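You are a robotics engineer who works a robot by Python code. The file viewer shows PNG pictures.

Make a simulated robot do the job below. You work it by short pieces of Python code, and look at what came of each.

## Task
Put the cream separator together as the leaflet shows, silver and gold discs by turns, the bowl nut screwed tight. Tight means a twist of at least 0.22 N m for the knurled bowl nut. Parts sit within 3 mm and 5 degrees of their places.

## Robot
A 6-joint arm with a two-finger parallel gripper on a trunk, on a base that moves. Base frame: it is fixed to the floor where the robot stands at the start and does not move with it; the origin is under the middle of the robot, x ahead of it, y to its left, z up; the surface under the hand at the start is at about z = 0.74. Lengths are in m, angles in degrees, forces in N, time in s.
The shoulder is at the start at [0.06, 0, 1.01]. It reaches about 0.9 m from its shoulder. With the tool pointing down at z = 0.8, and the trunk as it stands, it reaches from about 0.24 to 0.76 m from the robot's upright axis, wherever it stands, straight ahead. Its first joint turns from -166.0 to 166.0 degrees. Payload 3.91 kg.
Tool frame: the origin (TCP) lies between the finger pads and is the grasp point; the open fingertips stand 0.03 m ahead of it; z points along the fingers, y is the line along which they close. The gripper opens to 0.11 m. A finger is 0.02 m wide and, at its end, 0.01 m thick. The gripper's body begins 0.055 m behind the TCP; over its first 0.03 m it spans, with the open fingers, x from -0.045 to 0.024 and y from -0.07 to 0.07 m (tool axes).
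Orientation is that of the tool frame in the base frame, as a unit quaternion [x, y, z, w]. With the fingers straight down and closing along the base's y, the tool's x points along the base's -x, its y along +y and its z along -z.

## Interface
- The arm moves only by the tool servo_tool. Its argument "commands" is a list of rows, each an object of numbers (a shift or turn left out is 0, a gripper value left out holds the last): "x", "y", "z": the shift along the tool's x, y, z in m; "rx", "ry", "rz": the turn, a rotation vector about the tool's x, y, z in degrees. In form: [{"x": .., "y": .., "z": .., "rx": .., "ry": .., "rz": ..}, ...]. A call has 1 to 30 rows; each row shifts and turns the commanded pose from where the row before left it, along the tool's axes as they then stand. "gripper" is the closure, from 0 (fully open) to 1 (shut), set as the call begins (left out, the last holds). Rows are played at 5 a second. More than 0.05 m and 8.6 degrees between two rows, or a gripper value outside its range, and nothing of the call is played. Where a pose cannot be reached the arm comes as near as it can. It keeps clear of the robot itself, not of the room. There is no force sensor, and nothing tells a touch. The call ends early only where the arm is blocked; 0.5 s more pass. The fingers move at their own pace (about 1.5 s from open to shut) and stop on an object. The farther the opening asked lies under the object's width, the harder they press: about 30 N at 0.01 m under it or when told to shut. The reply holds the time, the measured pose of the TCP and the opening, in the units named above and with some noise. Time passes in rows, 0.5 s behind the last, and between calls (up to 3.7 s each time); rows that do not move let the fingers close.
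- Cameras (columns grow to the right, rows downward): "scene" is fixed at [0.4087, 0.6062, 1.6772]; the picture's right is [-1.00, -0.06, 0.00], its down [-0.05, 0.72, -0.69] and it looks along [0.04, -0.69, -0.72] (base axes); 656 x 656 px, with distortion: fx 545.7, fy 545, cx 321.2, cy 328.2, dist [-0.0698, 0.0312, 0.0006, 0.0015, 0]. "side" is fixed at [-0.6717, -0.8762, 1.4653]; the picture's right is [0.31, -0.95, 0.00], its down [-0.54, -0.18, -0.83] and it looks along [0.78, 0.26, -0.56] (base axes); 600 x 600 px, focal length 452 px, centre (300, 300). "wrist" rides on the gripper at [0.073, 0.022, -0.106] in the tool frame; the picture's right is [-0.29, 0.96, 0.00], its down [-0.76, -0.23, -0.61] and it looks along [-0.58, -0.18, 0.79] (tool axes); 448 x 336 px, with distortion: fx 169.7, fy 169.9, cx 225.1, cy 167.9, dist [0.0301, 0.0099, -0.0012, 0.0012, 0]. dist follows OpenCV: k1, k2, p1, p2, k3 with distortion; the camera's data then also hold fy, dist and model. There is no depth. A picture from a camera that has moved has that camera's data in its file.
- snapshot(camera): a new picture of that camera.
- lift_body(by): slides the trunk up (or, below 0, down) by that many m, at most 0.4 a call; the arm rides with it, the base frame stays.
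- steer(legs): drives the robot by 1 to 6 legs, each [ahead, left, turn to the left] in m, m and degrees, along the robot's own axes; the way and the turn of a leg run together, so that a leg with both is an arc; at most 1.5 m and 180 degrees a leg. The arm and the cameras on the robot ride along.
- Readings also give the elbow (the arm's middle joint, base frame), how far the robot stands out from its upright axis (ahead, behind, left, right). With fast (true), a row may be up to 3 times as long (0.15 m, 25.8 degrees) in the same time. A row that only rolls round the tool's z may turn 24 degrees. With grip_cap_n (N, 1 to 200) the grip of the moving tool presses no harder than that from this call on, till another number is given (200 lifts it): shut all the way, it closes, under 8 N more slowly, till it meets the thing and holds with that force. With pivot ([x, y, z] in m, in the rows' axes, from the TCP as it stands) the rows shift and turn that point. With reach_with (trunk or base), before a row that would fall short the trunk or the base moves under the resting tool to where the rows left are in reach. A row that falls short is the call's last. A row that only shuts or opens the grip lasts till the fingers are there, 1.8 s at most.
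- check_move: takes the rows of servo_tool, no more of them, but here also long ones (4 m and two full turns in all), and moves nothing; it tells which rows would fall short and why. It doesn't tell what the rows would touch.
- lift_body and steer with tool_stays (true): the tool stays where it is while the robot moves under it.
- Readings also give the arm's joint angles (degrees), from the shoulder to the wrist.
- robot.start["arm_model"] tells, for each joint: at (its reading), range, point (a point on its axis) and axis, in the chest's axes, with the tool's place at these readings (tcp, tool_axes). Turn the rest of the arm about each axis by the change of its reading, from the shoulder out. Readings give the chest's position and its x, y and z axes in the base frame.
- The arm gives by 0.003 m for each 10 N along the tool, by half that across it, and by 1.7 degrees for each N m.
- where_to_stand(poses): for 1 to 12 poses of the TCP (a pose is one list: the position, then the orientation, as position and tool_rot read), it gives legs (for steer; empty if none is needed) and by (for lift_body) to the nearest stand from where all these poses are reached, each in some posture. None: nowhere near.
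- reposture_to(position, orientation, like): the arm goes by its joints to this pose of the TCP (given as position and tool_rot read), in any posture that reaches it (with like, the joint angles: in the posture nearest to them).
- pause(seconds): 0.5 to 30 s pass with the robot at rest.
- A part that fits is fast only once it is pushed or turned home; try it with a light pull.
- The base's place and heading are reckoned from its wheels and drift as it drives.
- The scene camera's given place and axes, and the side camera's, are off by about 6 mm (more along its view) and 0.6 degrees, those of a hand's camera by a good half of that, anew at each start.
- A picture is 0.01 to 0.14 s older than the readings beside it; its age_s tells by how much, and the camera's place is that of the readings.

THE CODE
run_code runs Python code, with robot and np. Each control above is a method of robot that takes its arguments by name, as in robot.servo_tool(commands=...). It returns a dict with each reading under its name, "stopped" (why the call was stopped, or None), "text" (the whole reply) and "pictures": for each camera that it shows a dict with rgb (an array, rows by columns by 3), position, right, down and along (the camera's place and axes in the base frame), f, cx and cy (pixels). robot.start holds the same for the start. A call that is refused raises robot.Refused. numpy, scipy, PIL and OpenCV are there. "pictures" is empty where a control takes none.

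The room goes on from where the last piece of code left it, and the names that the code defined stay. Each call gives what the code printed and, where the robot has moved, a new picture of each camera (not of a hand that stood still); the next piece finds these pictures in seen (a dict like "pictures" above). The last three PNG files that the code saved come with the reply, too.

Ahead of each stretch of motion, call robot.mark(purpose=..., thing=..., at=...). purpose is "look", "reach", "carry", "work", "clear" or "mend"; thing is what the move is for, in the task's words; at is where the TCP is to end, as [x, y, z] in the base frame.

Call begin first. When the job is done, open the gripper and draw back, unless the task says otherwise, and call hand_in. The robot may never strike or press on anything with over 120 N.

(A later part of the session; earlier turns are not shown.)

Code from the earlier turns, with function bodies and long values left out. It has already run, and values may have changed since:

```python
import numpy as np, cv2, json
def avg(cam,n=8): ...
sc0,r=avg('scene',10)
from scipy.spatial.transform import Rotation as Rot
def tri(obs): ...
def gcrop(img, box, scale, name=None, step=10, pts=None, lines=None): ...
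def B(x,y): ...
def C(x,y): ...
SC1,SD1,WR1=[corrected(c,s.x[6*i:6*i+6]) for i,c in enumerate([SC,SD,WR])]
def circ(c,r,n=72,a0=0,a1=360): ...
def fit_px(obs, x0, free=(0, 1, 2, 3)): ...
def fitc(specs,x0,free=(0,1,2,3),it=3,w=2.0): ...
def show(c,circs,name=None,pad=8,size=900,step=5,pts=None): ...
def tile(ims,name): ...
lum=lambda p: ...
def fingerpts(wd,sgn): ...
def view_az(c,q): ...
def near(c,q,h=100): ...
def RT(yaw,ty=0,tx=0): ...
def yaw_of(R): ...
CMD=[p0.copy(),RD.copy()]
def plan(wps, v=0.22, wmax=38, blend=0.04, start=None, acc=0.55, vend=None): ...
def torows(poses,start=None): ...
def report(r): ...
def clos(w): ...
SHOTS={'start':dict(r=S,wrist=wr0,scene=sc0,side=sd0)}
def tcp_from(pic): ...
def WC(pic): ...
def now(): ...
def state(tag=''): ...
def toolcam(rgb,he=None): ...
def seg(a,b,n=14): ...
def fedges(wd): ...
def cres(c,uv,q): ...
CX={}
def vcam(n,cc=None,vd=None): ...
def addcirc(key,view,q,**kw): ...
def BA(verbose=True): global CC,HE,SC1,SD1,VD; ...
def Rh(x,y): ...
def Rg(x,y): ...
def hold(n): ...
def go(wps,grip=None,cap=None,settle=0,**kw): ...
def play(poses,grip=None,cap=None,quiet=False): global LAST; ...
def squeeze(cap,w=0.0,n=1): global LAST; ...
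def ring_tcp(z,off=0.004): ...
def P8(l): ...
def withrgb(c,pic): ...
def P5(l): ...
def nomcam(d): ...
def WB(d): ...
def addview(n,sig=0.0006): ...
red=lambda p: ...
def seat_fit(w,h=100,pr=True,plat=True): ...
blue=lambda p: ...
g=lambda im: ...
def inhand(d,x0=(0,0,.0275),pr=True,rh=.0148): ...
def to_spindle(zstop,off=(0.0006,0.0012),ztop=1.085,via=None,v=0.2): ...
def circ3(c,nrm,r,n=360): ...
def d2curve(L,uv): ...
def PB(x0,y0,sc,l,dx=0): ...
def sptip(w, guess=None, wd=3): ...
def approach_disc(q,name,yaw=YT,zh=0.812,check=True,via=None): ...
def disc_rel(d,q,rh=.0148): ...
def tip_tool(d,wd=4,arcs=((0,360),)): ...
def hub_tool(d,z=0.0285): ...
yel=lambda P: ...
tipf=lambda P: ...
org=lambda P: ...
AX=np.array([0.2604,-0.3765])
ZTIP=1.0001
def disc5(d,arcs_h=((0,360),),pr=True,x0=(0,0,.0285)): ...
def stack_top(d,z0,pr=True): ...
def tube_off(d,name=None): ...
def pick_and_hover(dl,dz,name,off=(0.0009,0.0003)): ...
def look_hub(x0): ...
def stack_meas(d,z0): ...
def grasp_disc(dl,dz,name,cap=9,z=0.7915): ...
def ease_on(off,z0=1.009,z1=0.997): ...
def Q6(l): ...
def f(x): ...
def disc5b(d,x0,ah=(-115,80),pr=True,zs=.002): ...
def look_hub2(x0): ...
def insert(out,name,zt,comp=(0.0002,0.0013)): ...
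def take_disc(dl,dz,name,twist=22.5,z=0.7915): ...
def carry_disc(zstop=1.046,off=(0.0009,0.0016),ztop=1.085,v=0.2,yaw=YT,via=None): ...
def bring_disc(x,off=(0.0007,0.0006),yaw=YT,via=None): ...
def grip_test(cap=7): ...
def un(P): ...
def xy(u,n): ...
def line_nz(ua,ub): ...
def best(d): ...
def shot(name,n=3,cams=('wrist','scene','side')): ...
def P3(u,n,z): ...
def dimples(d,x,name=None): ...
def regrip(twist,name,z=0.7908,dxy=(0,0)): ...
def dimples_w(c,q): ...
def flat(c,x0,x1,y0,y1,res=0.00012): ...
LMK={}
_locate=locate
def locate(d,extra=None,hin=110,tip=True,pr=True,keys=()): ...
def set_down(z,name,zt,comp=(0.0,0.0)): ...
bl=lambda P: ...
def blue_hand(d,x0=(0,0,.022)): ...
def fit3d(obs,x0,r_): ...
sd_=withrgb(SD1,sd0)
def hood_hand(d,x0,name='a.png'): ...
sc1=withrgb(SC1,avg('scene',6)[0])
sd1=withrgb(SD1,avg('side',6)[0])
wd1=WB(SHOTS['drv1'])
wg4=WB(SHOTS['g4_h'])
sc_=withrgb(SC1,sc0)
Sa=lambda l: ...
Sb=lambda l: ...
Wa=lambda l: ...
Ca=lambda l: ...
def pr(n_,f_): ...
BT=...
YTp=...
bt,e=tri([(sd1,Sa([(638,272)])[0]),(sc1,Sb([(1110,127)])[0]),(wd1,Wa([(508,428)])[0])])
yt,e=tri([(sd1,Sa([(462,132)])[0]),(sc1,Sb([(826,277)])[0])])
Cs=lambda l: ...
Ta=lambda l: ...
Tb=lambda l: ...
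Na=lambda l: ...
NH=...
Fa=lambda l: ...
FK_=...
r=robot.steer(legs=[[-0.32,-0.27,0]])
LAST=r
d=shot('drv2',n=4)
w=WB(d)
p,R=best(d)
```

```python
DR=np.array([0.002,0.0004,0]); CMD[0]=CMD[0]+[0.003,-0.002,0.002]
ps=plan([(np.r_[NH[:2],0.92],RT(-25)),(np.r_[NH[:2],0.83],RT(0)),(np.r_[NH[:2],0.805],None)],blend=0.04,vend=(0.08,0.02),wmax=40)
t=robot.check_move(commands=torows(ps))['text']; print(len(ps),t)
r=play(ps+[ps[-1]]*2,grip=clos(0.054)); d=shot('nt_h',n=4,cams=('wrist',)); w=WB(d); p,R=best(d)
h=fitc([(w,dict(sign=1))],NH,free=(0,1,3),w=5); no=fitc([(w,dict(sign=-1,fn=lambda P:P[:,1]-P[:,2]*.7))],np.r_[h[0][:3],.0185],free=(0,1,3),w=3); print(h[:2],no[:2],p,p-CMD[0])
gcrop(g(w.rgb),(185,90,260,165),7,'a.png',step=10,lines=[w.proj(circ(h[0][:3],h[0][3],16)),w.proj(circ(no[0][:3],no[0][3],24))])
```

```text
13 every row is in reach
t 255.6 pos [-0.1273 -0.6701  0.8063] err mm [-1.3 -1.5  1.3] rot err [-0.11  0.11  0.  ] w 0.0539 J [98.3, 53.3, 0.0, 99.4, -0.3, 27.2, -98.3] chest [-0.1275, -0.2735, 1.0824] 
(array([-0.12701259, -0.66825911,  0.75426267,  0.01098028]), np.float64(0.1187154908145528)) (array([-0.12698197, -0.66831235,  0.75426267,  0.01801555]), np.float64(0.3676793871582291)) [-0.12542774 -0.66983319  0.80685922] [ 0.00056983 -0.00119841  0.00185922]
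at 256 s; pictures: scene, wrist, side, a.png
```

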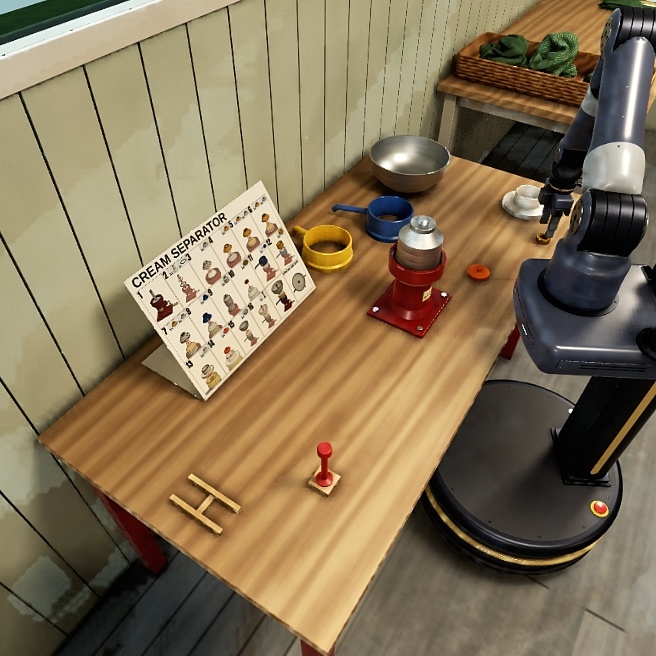

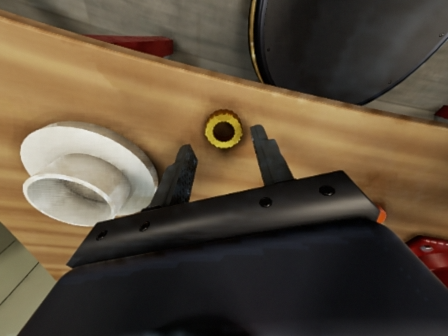

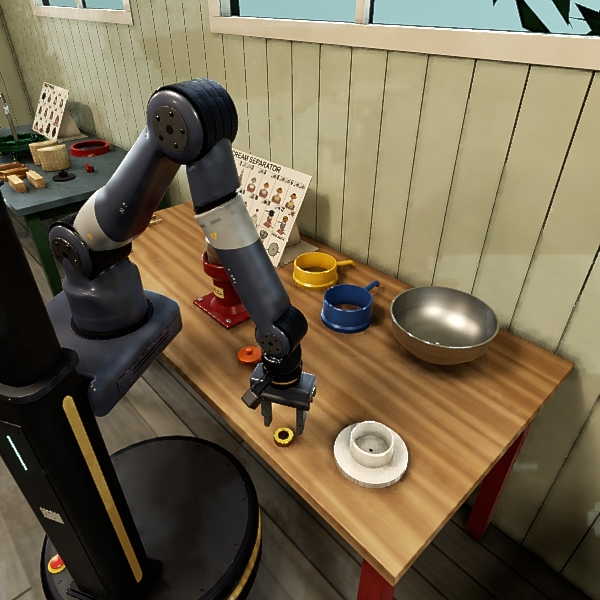

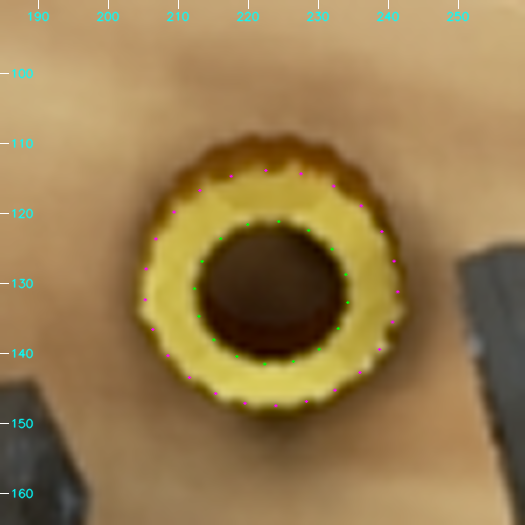

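```python
dl=h[0][:2]-p[:2]
go([(np.r_[CMD[0][:2]+dl,0.7705],None)],v=0.06,grip=clos(0.048))
r=squeeze(20)
d=shot('nt_g',cams=('wrist',)); zn=best(d)[0][2]-0.7543; print(zn)
def nut_hand(d,x0,name='a.png',arcs=((0,360),),fr=(0,1)):
    tc=toolcam(d['wrist']['rgb'])
    h=fitc([(tc,dict(sign=1,fn=lambda P:P[:,1]-P[:,2]*.8,arcs=arcs))],[*x0,.011],free=fr,w=4)
    print('hole',(h[0]*1000).round(1),round(h[1],2))
    if name: gcrop(g(tc.rgb),(185,110,260,185),6,name,step=10,lines=[tc.proj(np.vstack([circ(h[0][:3],.011,16),circ(h[0][:3],.018,24)]))])
    return h[0]
ng=nut_hand(d,(0,0,zn)); nut_hand(d,(0,0,zn),None,fr=(0,1,2))
```

```text
t 256.7 pos [-0.1314 -0.6681  0.7722] err mm [-3.8 -1.   1.7] rot err [0.   0.11 0.  ] w 0.048 J [98.9, 58.7, 0.0, 98.4, -0.3, 22.9, -98.9] chest [-0.1275, -0.2738, 1.0838] 
t 258.0 pos [-0.1309 -0.6679  0.7721] err mm [-3.3 -0.8  1.6] rot err [0.11 0.   0.11] w 0.0371 J [98.9, 58.7, 0.0, 98.3, -0.1, 23.0, -99.1] chest [-0.1275, -0.2736, 1.0838] 
0.017830031462181983
hole [-2.3 -0.1 17.8 11. ] 0.33
hole [-4.2 -0.7 21.1 11. ] 0.12
at 258 s; pictures: scene, wrist, side, a.png
```

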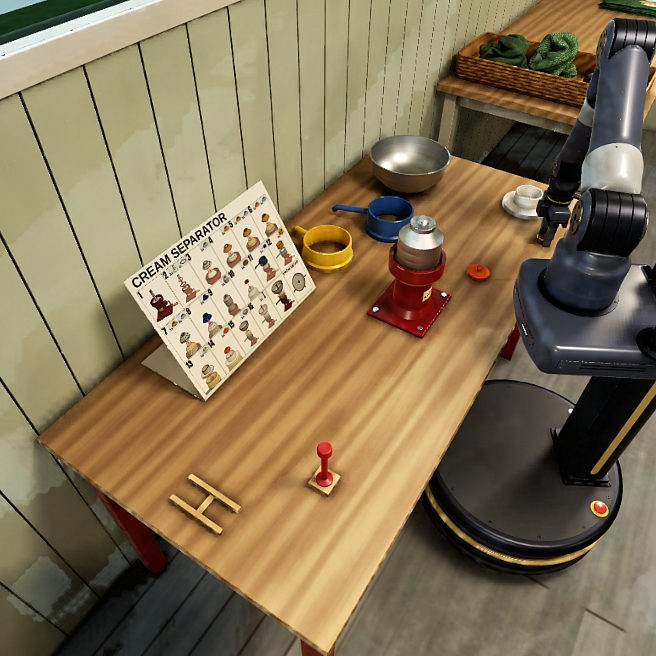

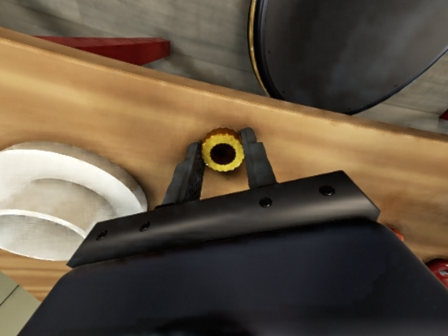

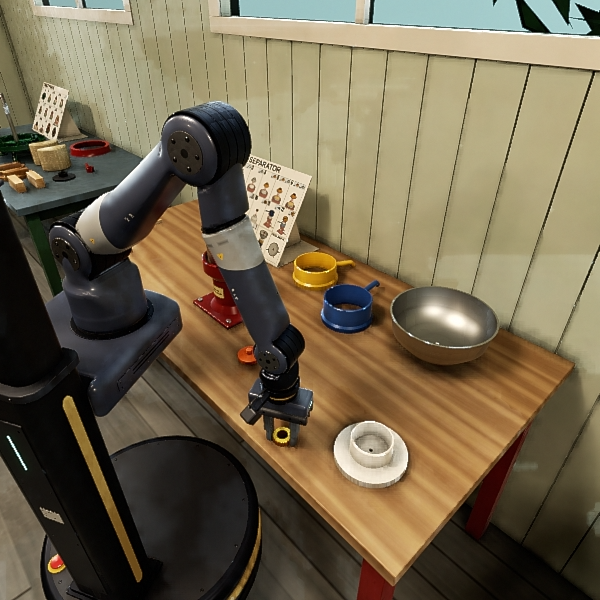

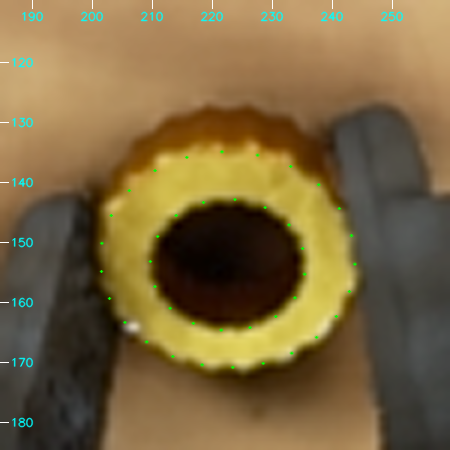

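```python
tc=toolcam(d['wrist']['rgb'])
print(fitc([(tc,dict(arcs=((-30,55),)))],[ng[0],ng[1],0.033,.0183],free=(2,),w=3)[:2], fitc([(tc,dict(arcs=((130,250),),sign=-1,fn=lambda P:P[:,1]-P[:,2]*.7))],[*ng[:3],.018],free=(3,),w=2)[:2])
NT=np.array([-0.0023,-0.0001,0.0178]); YN=143
robot.mark(purpose='carry',thing='bowl nut',at=[float(AX[0]),float(AX[1]),1.03])
a_=np.r_[AX,0]-RT(YN)@NT*[1,1,0]
c=CMD[0]
ps=plan([(c+[0,0,0.07],None),([0.06,-0.60,1.0],RT(70)),(a_+[-0.05,-0.06,1.075],RT(128)),(a_+[0,0,1.075],RT(YN)),(a_+[0,0,1.041],None)],blend=0.04,vend=(0.05,0.035),wmax=41,acc=0.45)
t=robot.check_move(commands=torows(ps[:30]))['text']; print(len(ps),t)
if 'every row' in t:
    r=play(ps+[ps[-1]]*2); d=shot('nt_t',n=4)
    ng=nut_hand(d,NT,None); w=WB(d)
    cs=[CX['hin'],np.r_[AX,.988,.0268],np.r_[AX,.9525,.048],np.r_[AX,ZTIP,.0092]]
    gcrop(g(w.rgb),(160,45,290,185),6,'a.png',step=10,lines=[w.proj(circ(q_[:3],q_[3],24)) for q_ in cs])
```

```text
(array([-2.27677251e-03, -5.19196107e-05,  3.16089137e-02,  1.83000000e-02]), np.float64(0.33093017777016814)) (array([-2.27677251e-03, -5.19196107e-05,  1.78300315e-02,  1.80244119e-02]), np.float64(0.23489279444285677))
25 every row is in reach
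t 263.5 pos [ 0.2602 -0.3807  1.0385] err mm [-2.  -2.7 -2.5] rot err [0.11 0.33 0.06] w 0.0371 J [18.0, 16.2, 0.0, 104.6, 0.1, 59.5, -161.3] chest [-0.1257, -0.2716, 1.0833] 
hole [-2.   0.  17.8 11. ] 0.36
at 264 s; pictures: scene, wrist, side, a.png
```

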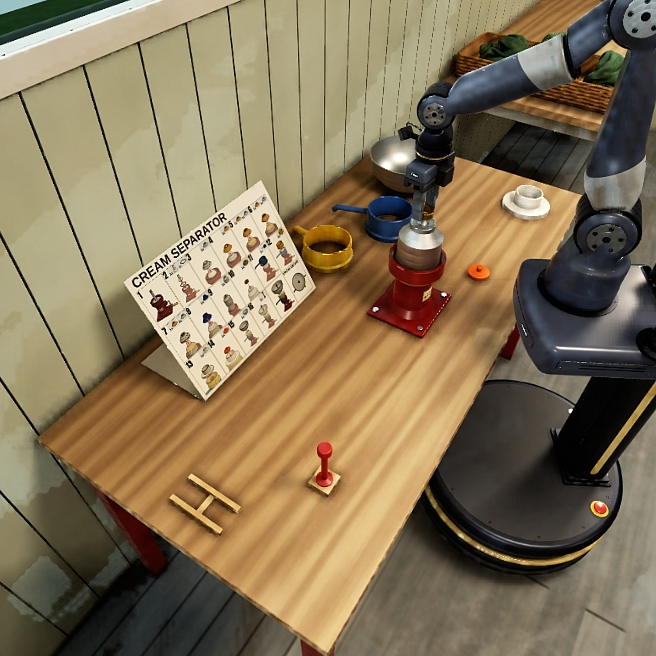

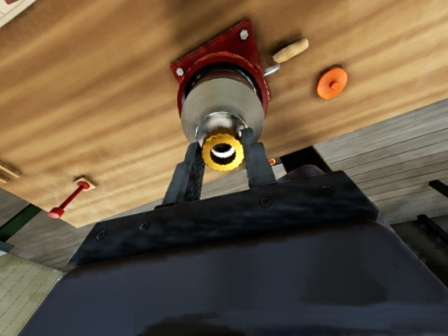

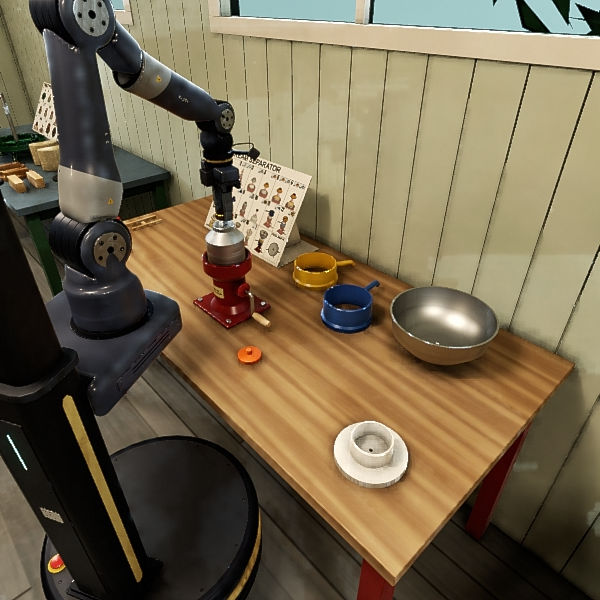

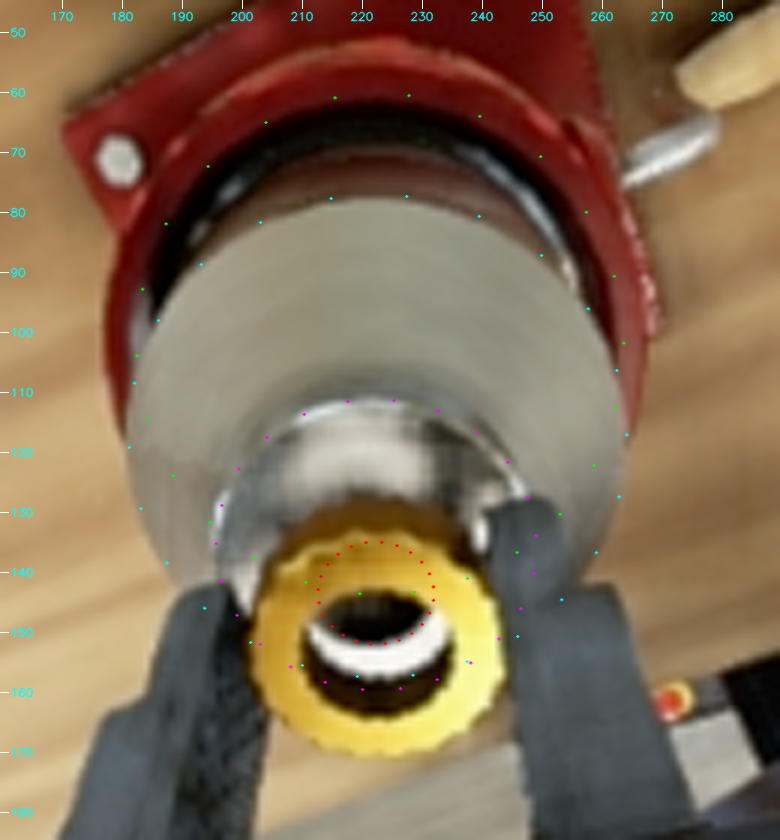

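```python
HSH=(np.r_[AX+[-0.0007,0.0001],.9528,.048],dict(arcs=None))
def locate2(d,pr=True,h=75,hin=70):
    w=WB(d); return _locate(d,extra=[(HSH[0],dict(arcs=near(w,AX,h)))]+[(q0,dict(kw)) for k,(q0,kw) in LMK.items() if 20<w.proj(q0[:3])[0][0]<430 and 12<w.proj(q0[:3])[0][1]<125],hin=hin,tip=False,pr=pr,keys=())
c,p,R=locate2(d); NT=np.array([-0.0021,0.0,0.0178])
print('nut bottom off',((p+R@(NT+[0,0,.0138]))-np.r_[AX,0])*1000)
tipf_=fitc([(c,dict(sign=1,fn=lum,arcs=((view_az(c,AX)+125,view_az(c,AX)+235),)))],np.r_[AX,ZTIP,.0092],free=(0,1),w=2); print('tip',(tipf_[0][:2]-AX)*1000,tipf_[1])
a=withrgb(SC1,d['scene']); b=withrgb(SD1,d['side']); nb=p+R@(NT+[0,0,.0138])
cs=[np.r_[nb,.018],np.r_[AX,ZTIP,.0105],np.r_[AX,.988,.0268]]
tile([show(cc,cs,size=480,pad=5) for cc in(a,b)],'a.png')
```

```text
locate n 2 shift [-0.4 -2.   0.6] [ 0.05  0.06 -0.36] tcp-axis [ 2.3 -4.6] z 1.0392 true-cmd [ 0.5 -3.1 -1.8]
nut bottom off [ 4.34523505e-01 -3.25591969e+00  1.00760226e+03]
tip [0.18509823 0.03952291] 0.2086709920562184
at 264 s; pictures: a.png
```

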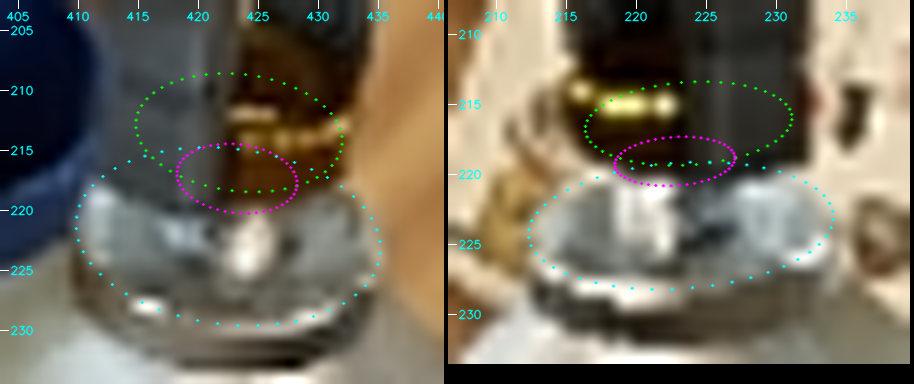

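```python
tc=toolcam(d['wrist']['rgb']); p0_,R0_=best(d); print(p0_,'WB nut off',((p0_+R0_@(NT+[0,0,.0138]))[:2]-AX)*1000)
for zt in(1.038,1.0392):
    t1=fitc([(tc,dict(sign=1,fn=lum,arcs=((130,250),)))],[-.003,-.001,zt-ZTIP,.0092],free=(0,1),w=2)
    t2=fitc([(tc,dict(arcs=((-80,100),)))],[-.003,-.001,zt-.9528,.048],free=(0,1),w=3)
    t3=fitc([(tc,dict(sign=1,fn=red,arcs=((-50,70),)))],[-.003,-.001,zt-.9001,.0566],free=(0,1),w=3)
    print(zt,'tip',(t1[0][:2]*1000).round(1),round(t1[1],2),'shoulder',(t2[0][:2]*1000).round(1),round(t2[1],2),'hin',(t3[0][:2]*1000).round(1),round(t3[1],2))
print('hood offset in tool',R0_.T@[-.7,.1,0],'axis by locate',(R.T@(np.r_[AX,ZTIP]-p)*1000).round(1),'by WB',(R0_.T@(np.r_[AX,ZTIP]-p0_)*1000).round(1))
gcrop(g(tc.rgb),(200,130,245,175),12,'a.png',step=5,lines=[tc.proj(circ(t1[0][:3],.0092,24)),tc.proj(circ(NT+[0,0,.0138],.011,24)),tc.proj(circ(NT,.011,24))])
```

```text
[ 0.26280755 -0.3794549   1.03850832] WB nut off [ 0.58160686 -1.64259294]
1.038 tip [-3.6 -1.9] 0.23 shoulder [-3.6 -1.6] 0.41 hin [-3.7 -2.3] 0.32
1.0392 tip [-4.3 -2.2] 0.24 shoulder [-3.7 -1.7] 0.5 hin [-3.8 -2.4] 0.27
hood offset in tool [-0.61956652  0.34077203  0.00342723] axis by locate [-4.4 -2.3 39.1] by WB [-3.5 -1.  38.4]
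at 264 s; pictures: a.png
```

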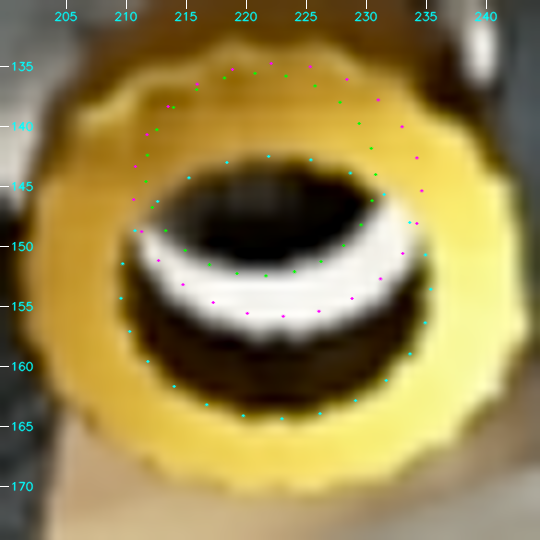

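```python
xy_=CMD[0][:2]+[0.0001,0.0023]
r=play([(np.r_[xy_,z],CMD[1].copy()) for z in(1.0395,1.038,1.036,1.034,1.032,1.0305,1.0305)])
def nut_look(name,img=True):
    d=shot(name,n=3,cams=('wrist',)); tc=toolcam(d['wrist']['rgb']); p,R=best(d); z=p[2]
    t2=fitc([(tc,dict(arcs=((-80,100),)))],[-.002,0,z-.9528,.048],free=(0,1),w=4)
    t2z=fitc([(tc,dict(arcs=((-85,100),)))],t2[0],free=(0,1,2),w=2)
    h=fitc([(tc,dict(sign=-1,fn=lambda P:P[:,1]-P[:,2]*.8,arcs=((130,250),)))],[*NT,.018],free=(0,1),w=4)
    ho=R.T@[-.0007,.0001,0]
    print('z',z.round(4),'by hood',(0.9528+t2z[0][2]).round(4),'axis in tool',((t2[0][:2]-ho[:2])*1000).round(1),round(t2[1],2),'nut',(h[0][:2]*1000).round(1),round(h[1],2))
    if img: gcrop(g(tc.rgb),(185,105,260,185),6,'a.png',step=10,lines=[tc.proj(np.vstack([circ(NT,.011,16),circ(NT,.018,24)])),tc.proj(circ(np.r_[t2[0][:2]-ho[:2],z-ZTIP],.0092,16))])
    return d
d=nut_look('nt_on')
```

```text
t 265.0 pos [ 0.2611 -0.3758  1.0321] err mm [-1.2 -0.1  1.6] rot err [0.   0.36 0.02] w 0.0371 J [17.2, 16.7, 0.0, 105.3, -0.1, 58.2, -160.4] chest [-0.1258, -0.2717, 1.0834] 
z 1.0321 by hood 1.0304 axis in tool [-0.9  1.5] 0.41 nut [-2.   0.4] 0.22
at 265 s; pictures: scene, wrist, side, a.png
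```

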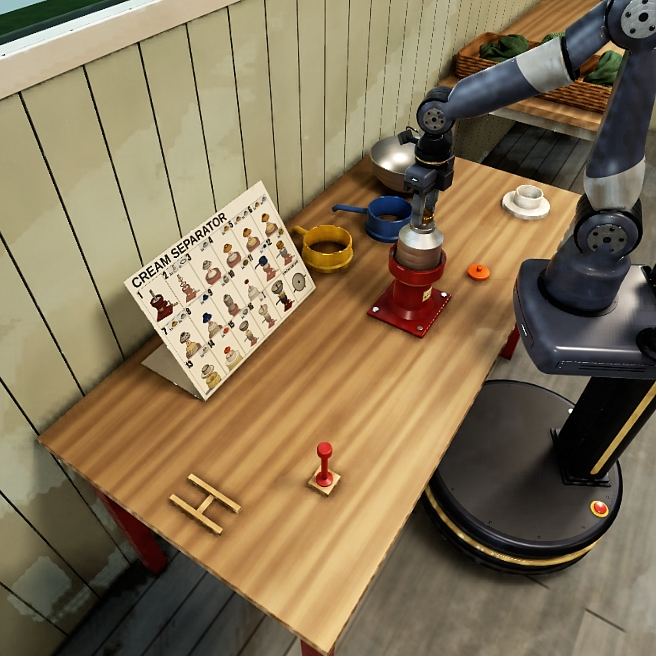

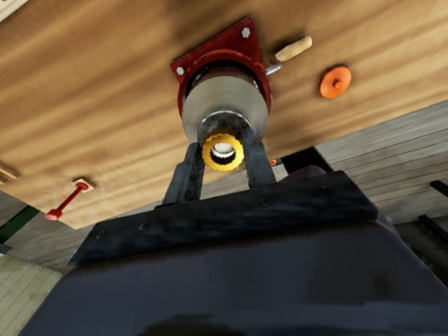

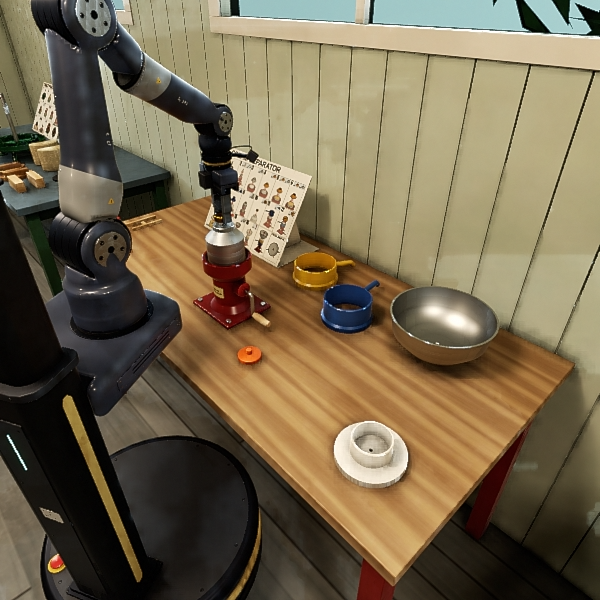

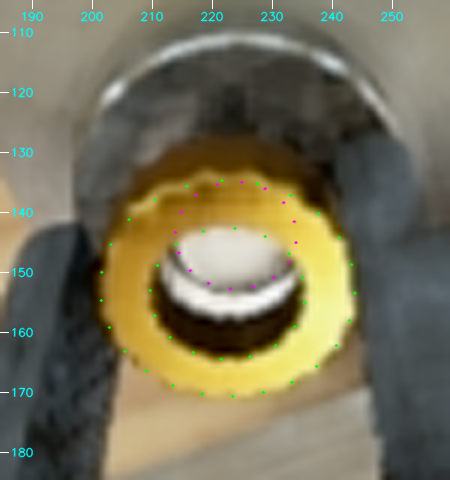

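```python
xy_=CMD[0][:2]+[0.0001,-0.0014]
r=play([(np.r_[xy_,z],CMD[1].copy()) for z in(1.0315,1.0315,1.0305)])
d=nut_look('nt_on2')
```

```text
t 265.7 pos [ 0.2613 -0.3783  1.0308] err mm [-1.1 -1.2  0.3] rot err [0.07 0.22 0.06] w 0.0371 J [17.5, 16.8, 0.0, 105.4, 0.0, 58.1, -160.7] chest [-0.1257, -0.2716, 1.0833] 
z 1.031 by hood 1.0298 axis in tool [-0.9  0.6] 0.33 nut [-2.   0.3] 0.21
at 266 s; pictures: scene, wrist, side, a.png
```

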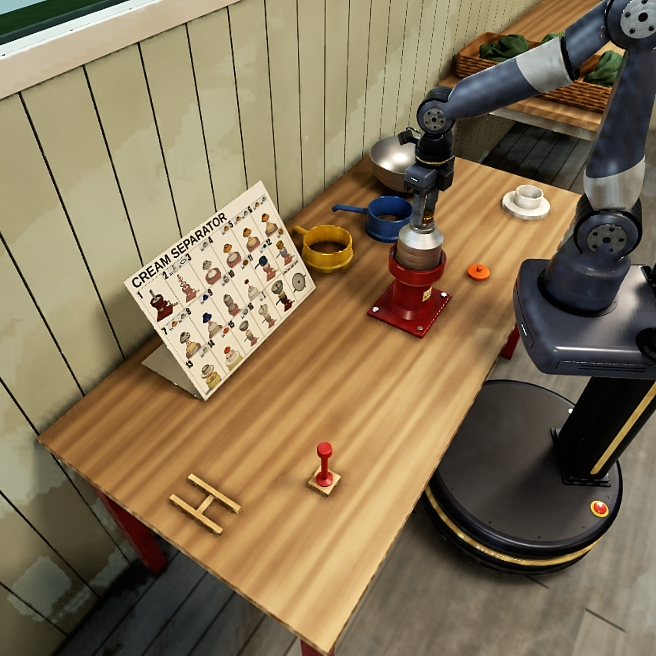

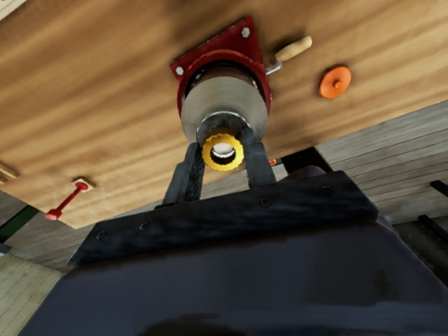

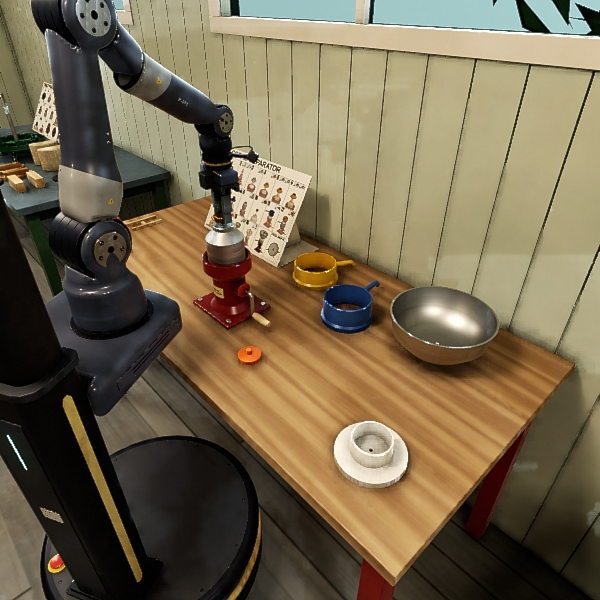

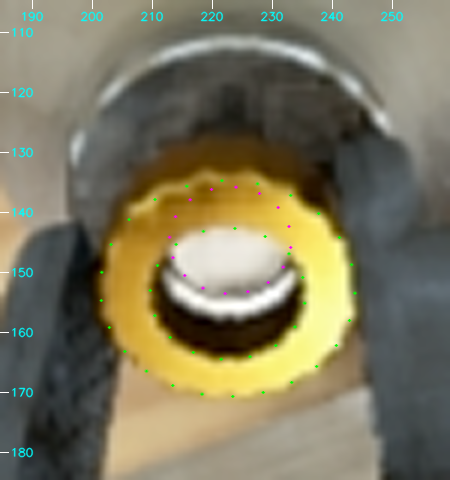

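```python
d=nut_look('nut_a')
d=shot('nut_a2',n=3)
sc=withrgb(SC1,d['scene']); sd=withrgb(SD1,d['side'])
print(sc.proj(np.array([[*AX,1.0]])), sd.proj(np.array([[*AX,1.0]])))
from PIL import Image
Image.fromarray(np.clip(g(d['wrist']['rgb']),0,255).astype(np.uint8)).resize((896,672),Image.LANCZOS).save('b.png')
```

```text
z 1.031 by hood 1.0296 axis in tool [-0.9  0.7] 0.35 nut [-2.   0.3] 0.2
[[423.24776337 217.40702615]] [[222.71714483 219.05011297]]
at 266 s; pictures: a.png, b.png
```

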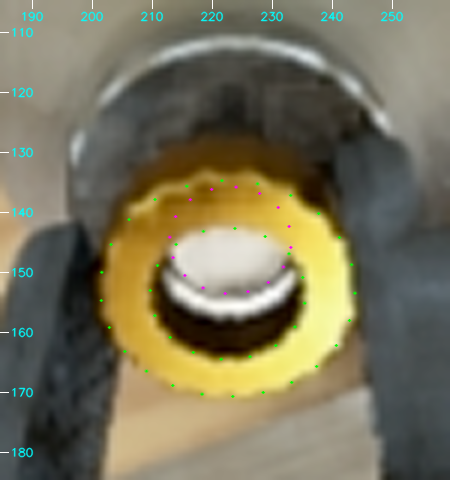

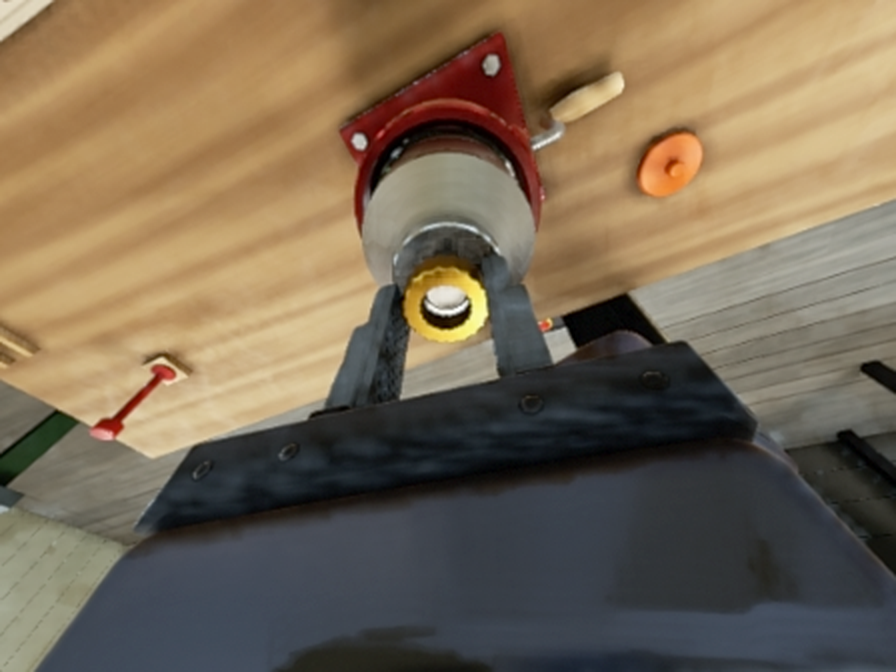

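```python
R=CMD[1]
tgt=CMD[0]+R@np.array([0.0009,0.0003,0])+[0,0,-0.003]
robot.mark(purpose='carry',thing='bowl nut',at=tgt.round(4).tolist())
mid=CMD[0]+R@np.array([0.0009,0.0003,0])+[0,0,-0.0005]
play([(mid,R),((mid+tgt)/2,R),(tgt,R),(tgt,R)])
d=nut_look('nut_b')
d=shot('nut_b2',n=4,cams=('scene','side'))
sc=withrgb(SC1,d['scene']); sd=withrgb(SD1,d['side'])
tile([gcrop(g(sc.rgb),(393,185,453,245),10),gcrop(g(sd.rgb),(200,196,246,242),13)],'b.png')
```

```text
t 266.7 pos [ 0.2611 -0.3783  1.0277] err mm [-1.8 -0.5  0.2] rot err [0.07 0.22 0.06] w 0.037 J [17.6, 17.3, 0.0, 105.5, 0.0, 57.5, -160.9] chest [-0.1256, -0.2717, 1.0832] 
z 1.0277 by hood 1.0263 axis in tool [-1.9  0.2] 0.32 nut [-1.9  0.4] 0.24
at 267 s; pictures: scene, wrist, side, a.png, b.png
```

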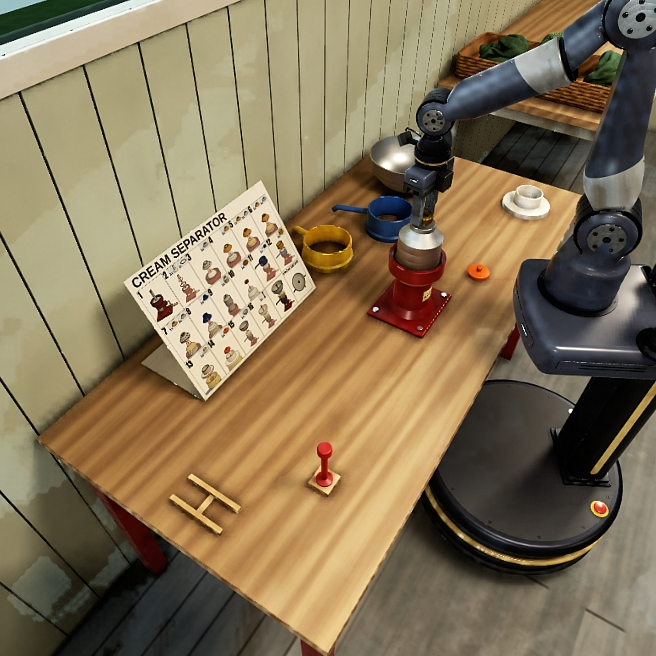

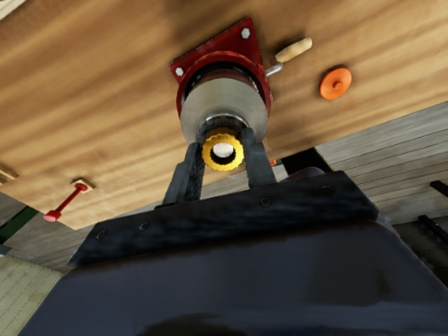

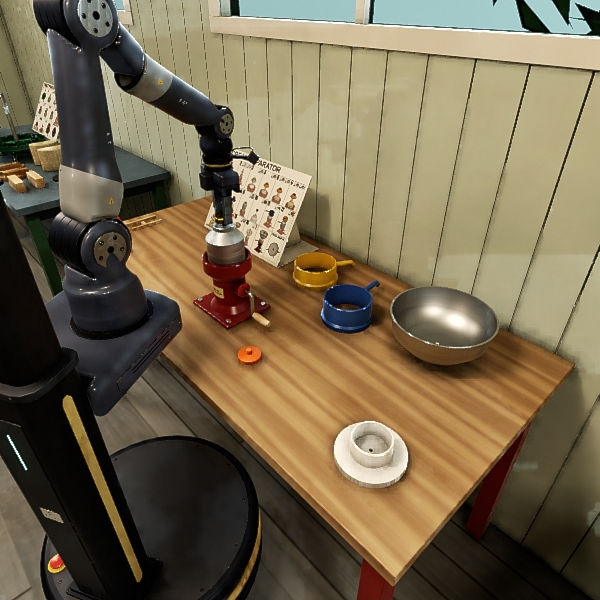

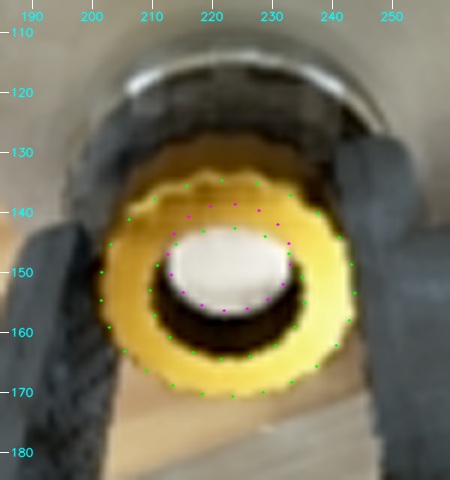

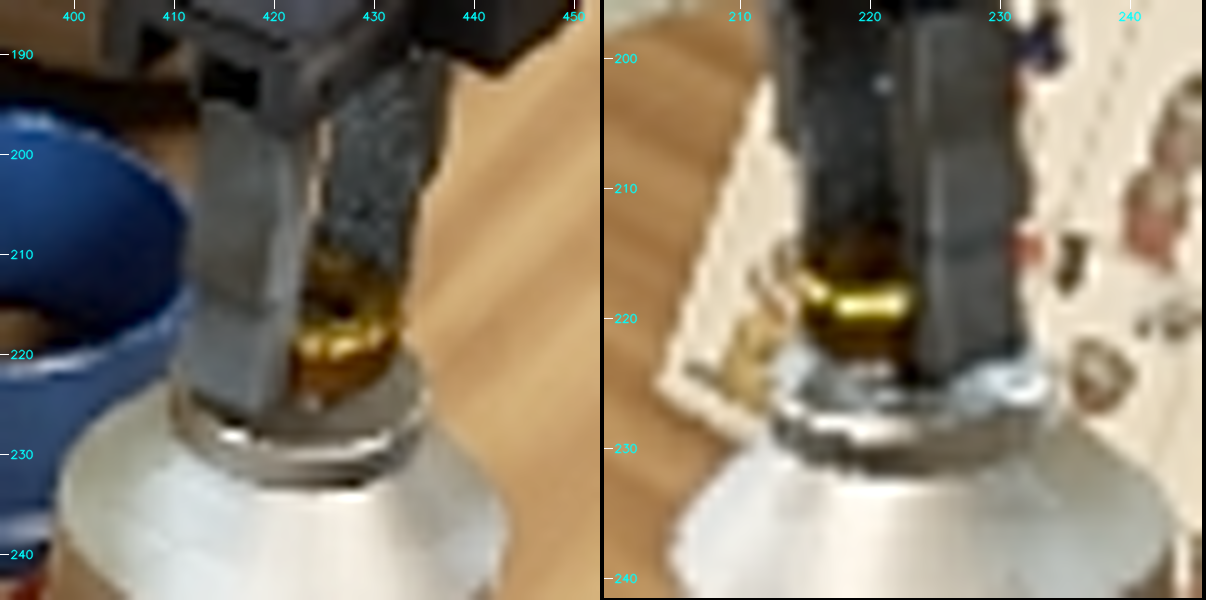

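```python
R=CMD[1]
tgt=CMD[0]+[0,0,-0.0025]
robot.mark(purpose='carry',thing='bowl nut',at=tgt.round(4).tolist())
play([((CMD[0]+tgt)/2,R),(tgt,R),(tgt,R)])
d=nut_look('nut_c')
for rows,kw in [([dict(rz=24.)]*3,dict(pivot=[-0.0019,0.0003,0])),([dict(rz=20.,z=0.0002)]*3,dict(pivot=[-0.0019,0.0003,0]))]:
    try:
        print(robot.check_move(commands=rows,**kw)['text'][:400])
    except Exception as e: print('ref',e)
```

```text
t 267.3 pos [ 0.261  -0.3783  1.0277] err mm [-1.9 -0.5  2.7] rot err [0.07 0.22 0.06] w 0.0368 J [17.7, 17.3, 0.0, 105.5, 0.0, 57.4, -160.9] chest [-0.1257, -0.2716, 1.0834] 
z 1.0277 by hood 1.0257 axis in tool [-2.2 -0.1] 0.4 nut [-1.5  0.5] 0.21
every row is in reach
every row is in reach
at 267 s; pictures: scene, wrist, side, a.png
```

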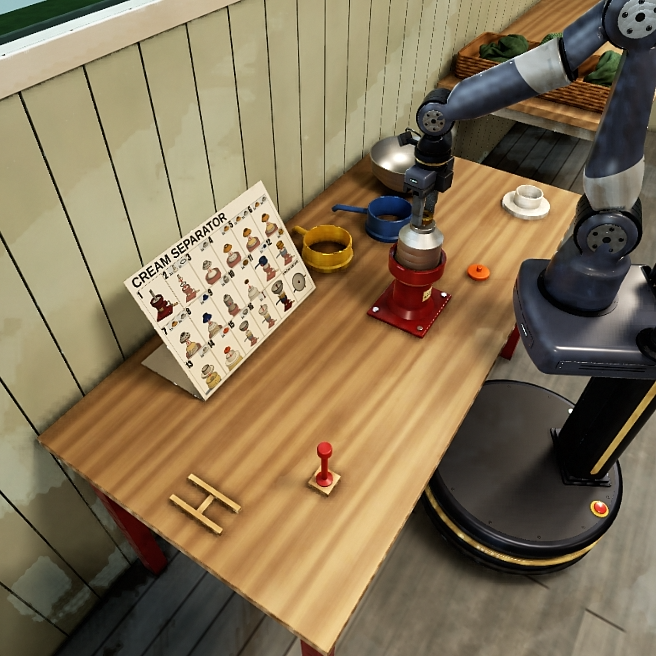

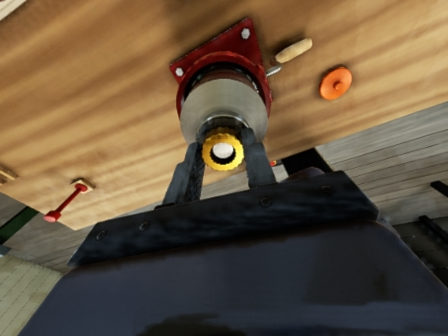

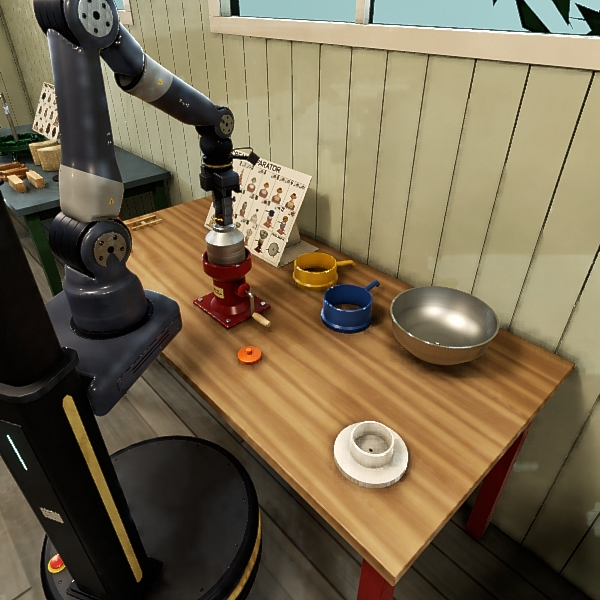

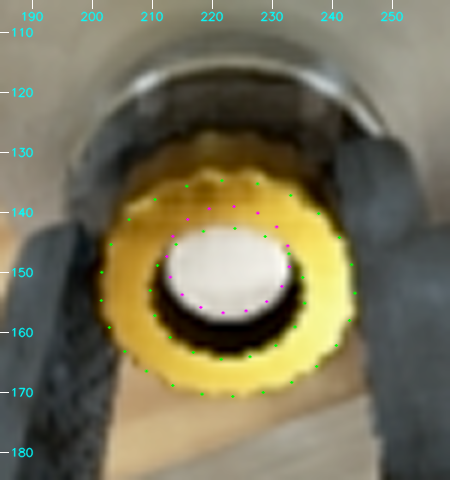

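```python
def roll(steps,piv,grip=None,cap=None,tail=1):
    global LAST
    kw={}
    if grip is not None: kw['gripper']=float(grip)
    if cap is not None: kw['grip_cap_n']=cap
    piv=np.array(piv,float)
    rows=[dict(rz=float(s)) for s in steps]+[dict(rz=0.0)]*tail
    r=robot.servo_tool(commands=rows,pivot=[float(x) for x in piv],**kw); LAST=r
    c=CMD[0]+CMD[1]@piv
    Rn=CMD[1]@Rot.from_euler('z',sum(steps),degrees=True).as_matrix()
    CMD[1]=Rn; CMD[0]=c-Rn@piv
    if r['stopped']: print(r['text'])
    report(r); return r
PIV=np.array([-0.0018,0.0003,0])
robot.mark(purpose='work',thing='bowl nut',at=(CMD[0]+CMD[1]@PIV).round(4).tolist())
steps=[8,14]+[20]*14+[12,6]
print(sum(steps))
r=roll(steps,PIV)
d=nut_look('nut_d')
```

```text
320
t 271.3 pos [ 0.2619 -0.3772  1.0262] err mm [-1.2 -0.6  1.2] rot err [ 0.46  0.13 -0.25] w 0.0369 J [17.7, 17.5, 0.0, 105.6, 0.4, 57.3, 159.1] chest [-0.1257, -0.2711, 1.0834] 
z 1.0261 by hood 1.0241 axis in tool [-2.5  0.5] 0.3 nut [-1.8 -0. ] 0.24
at 271 s; pictures: scene, wrist, side, a.png
```

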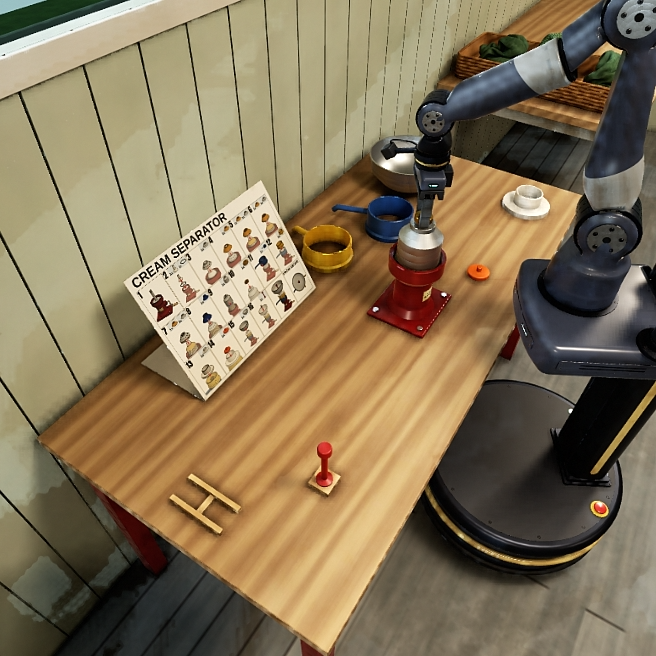

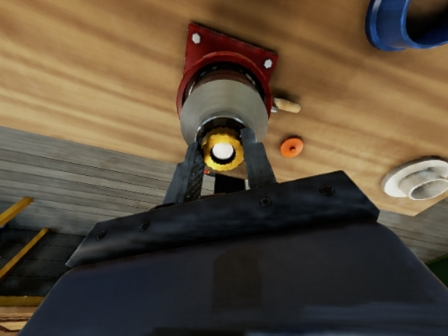

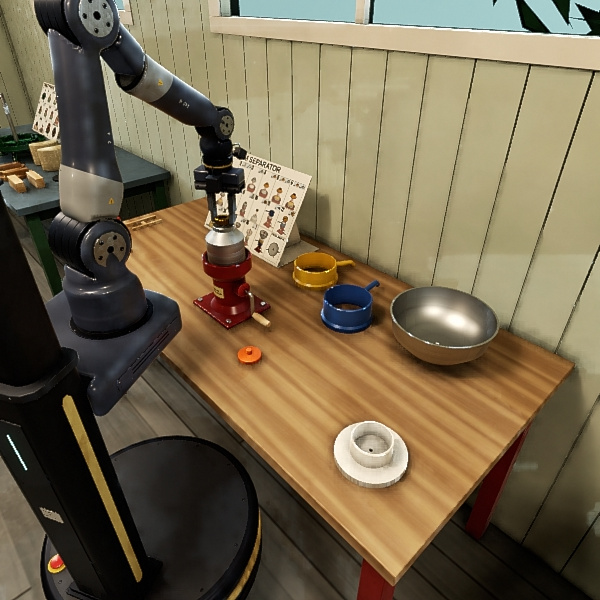

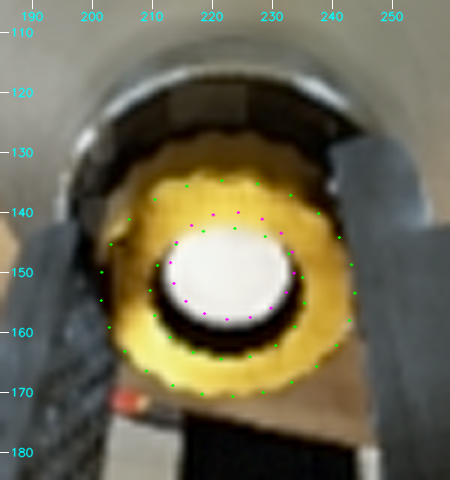

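```python
d=shot('nut_d2',n=8,cams=('scene','side'))
sc=withrgb(SC1,d['scene']); sd=withrgb(SD1,d['side'])
def nutcrop(zb,zt):
    L=lambda c:[c.proj(circ([*AX,zb],.018,24)),c.proj(circ([*AX,zt],.018,24)),c.proj(circ([*AX,.988],.0268,24))]
    tile([gcrop(g(sd.rgb),(208,206,238,236),20,step=5),gcrop(g(sd.rgb),(208,206,238,236),20,step=5,lines=L(sd))],'a.png')
    tile([gcrop(g(sc.rgb),(408,205,440,237),18,step=5),gcrop(g(sc.rgb),(408,205,440,237),18,step=5,lines=L(sc))],'b.png')
nutcrop(.994,1.007)
```

```text
at 271 s; pictures: a.png, b.png
```

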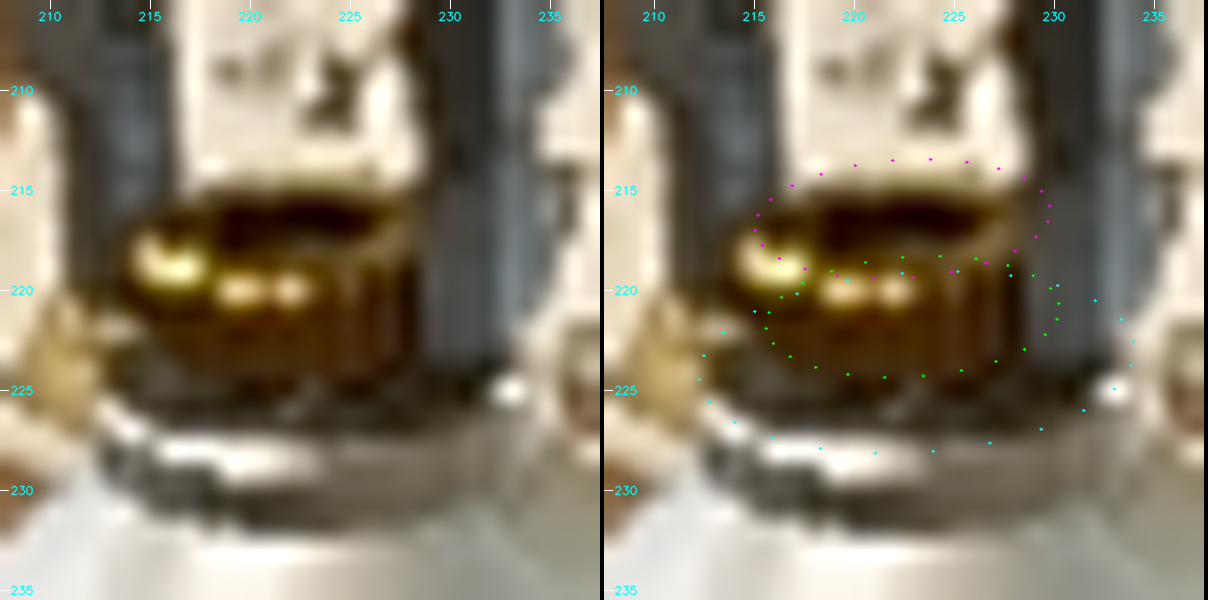

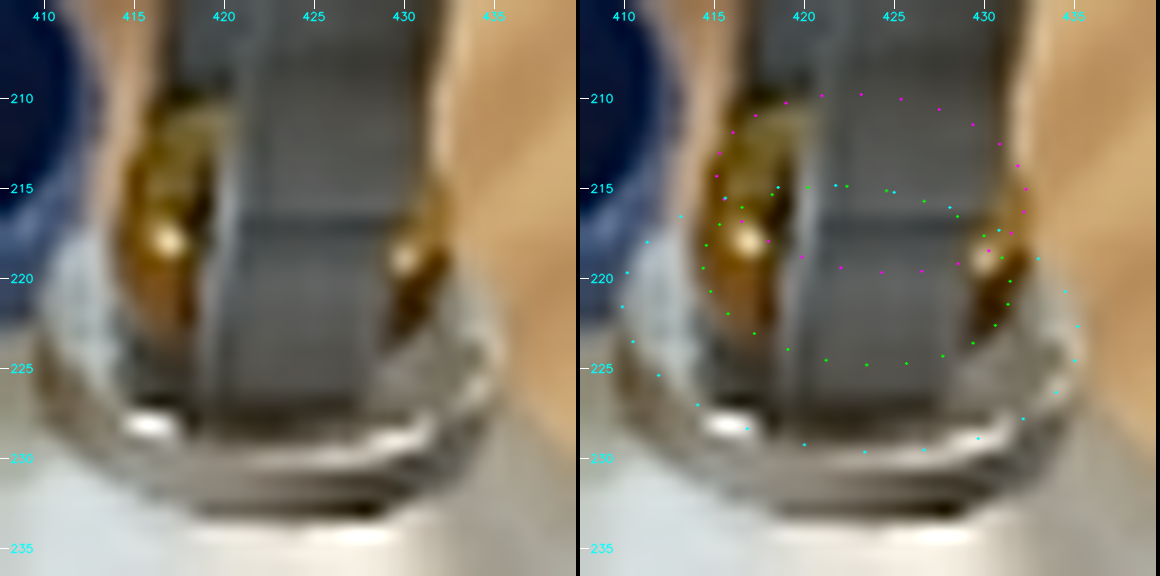

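```python
def rawrows(rows,grip=None,cap=None):
    global LAST
    kw={}
    if grip is not None: kw['gripper']=float(grip)
    if cap is not None: kw['grip_cap_n']=cap
    rows=[{k:float(v) for k,v in w.items()} for w in rows]
    r=robot.servo_tool(commands=rows,**kw); LAST=r
    for w in rows:
        CMD[0]=CMD[0]+CMD[1]@np.array([w.get(k,0) for k in 'xyz'])
        CMD[1]=CMD[1]@Rot.from_rotvec([w.get(k,0) for k in ('rx','ry','rz')],degrees=True).as_matrix()
    if r['stopped']: print(r['text'])
    report(r); return r
NC=CMD[0]+CMD[1]@PIV; print(NC)
robot.mark(purpose='reach',thing='bowl nut',at=NC.round(4).tolist())
back=[dict(rz=0.),dict(x=PIV[0],y=PIV[1],rz=-8),dict(rz=-16)]+[dict(rz=-23.5)]*12+[dict(rz=-14)]
print(sum(w['rz'] for w in back))
r=rawrows(back+[dict(rz=0.)],grip=clos(0.052))
d=shot('nut_e',n=3,cams=('wrist',)); tc=toolcam(d['wrist']['rgb']); p,R=best(d); z=p[2]
t2=fitc([(tc,dict(arcs=((-80,100),)))],[0,0,z-.9528,.048],free=(0,1),w=4)
t2z=fitc([(tc,dict(arcs=((-85,100),)))],t2[0],free=(0,1,2),w=2)
h=fitc([(tc,dict(sign=-1,fn=lambda P:P[:,1]-P[:,2]*.8,arcs=((100,260),)))],[0,0,.0178,.018],free=(0,1),w=4)
print(z,.9528+t2z[0][2],t2[0],h[0],h[1])
gcrop(g(tc.rgb),(180,105,265,185),6,'a.png',step=10,lines=[tc.proj(np.vstack([circ(h[0][:3],.011,16),circ(h[0][:3],.018,24)]))]);
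```

```text
[ 0.26129682 -0.37700159  1.025     ]
-320.0
t 275.3 pos [ 0.2611 -0.3776  1.0244] err mm [-0.2 -0.6 -0.6] rot err [ 0.22 -0.07  0.17] w 0.0518 J [17.8, 17.3, 0.0, 106.0, 0.3, 56.7, -161.4] chest [-0.1257, -0.2716, 1.0833] 
1.0248756536427688 1.0230338492773452 [-1.84887258e-03 -6.40220736e-05  7.20756536e-02  4.80000000e-02] [-0.00159295 -0.00038666  0.0178      0.018     ] 0.32036589447208763
at 275 s; pictures: scene, wrist, side, a.png
```

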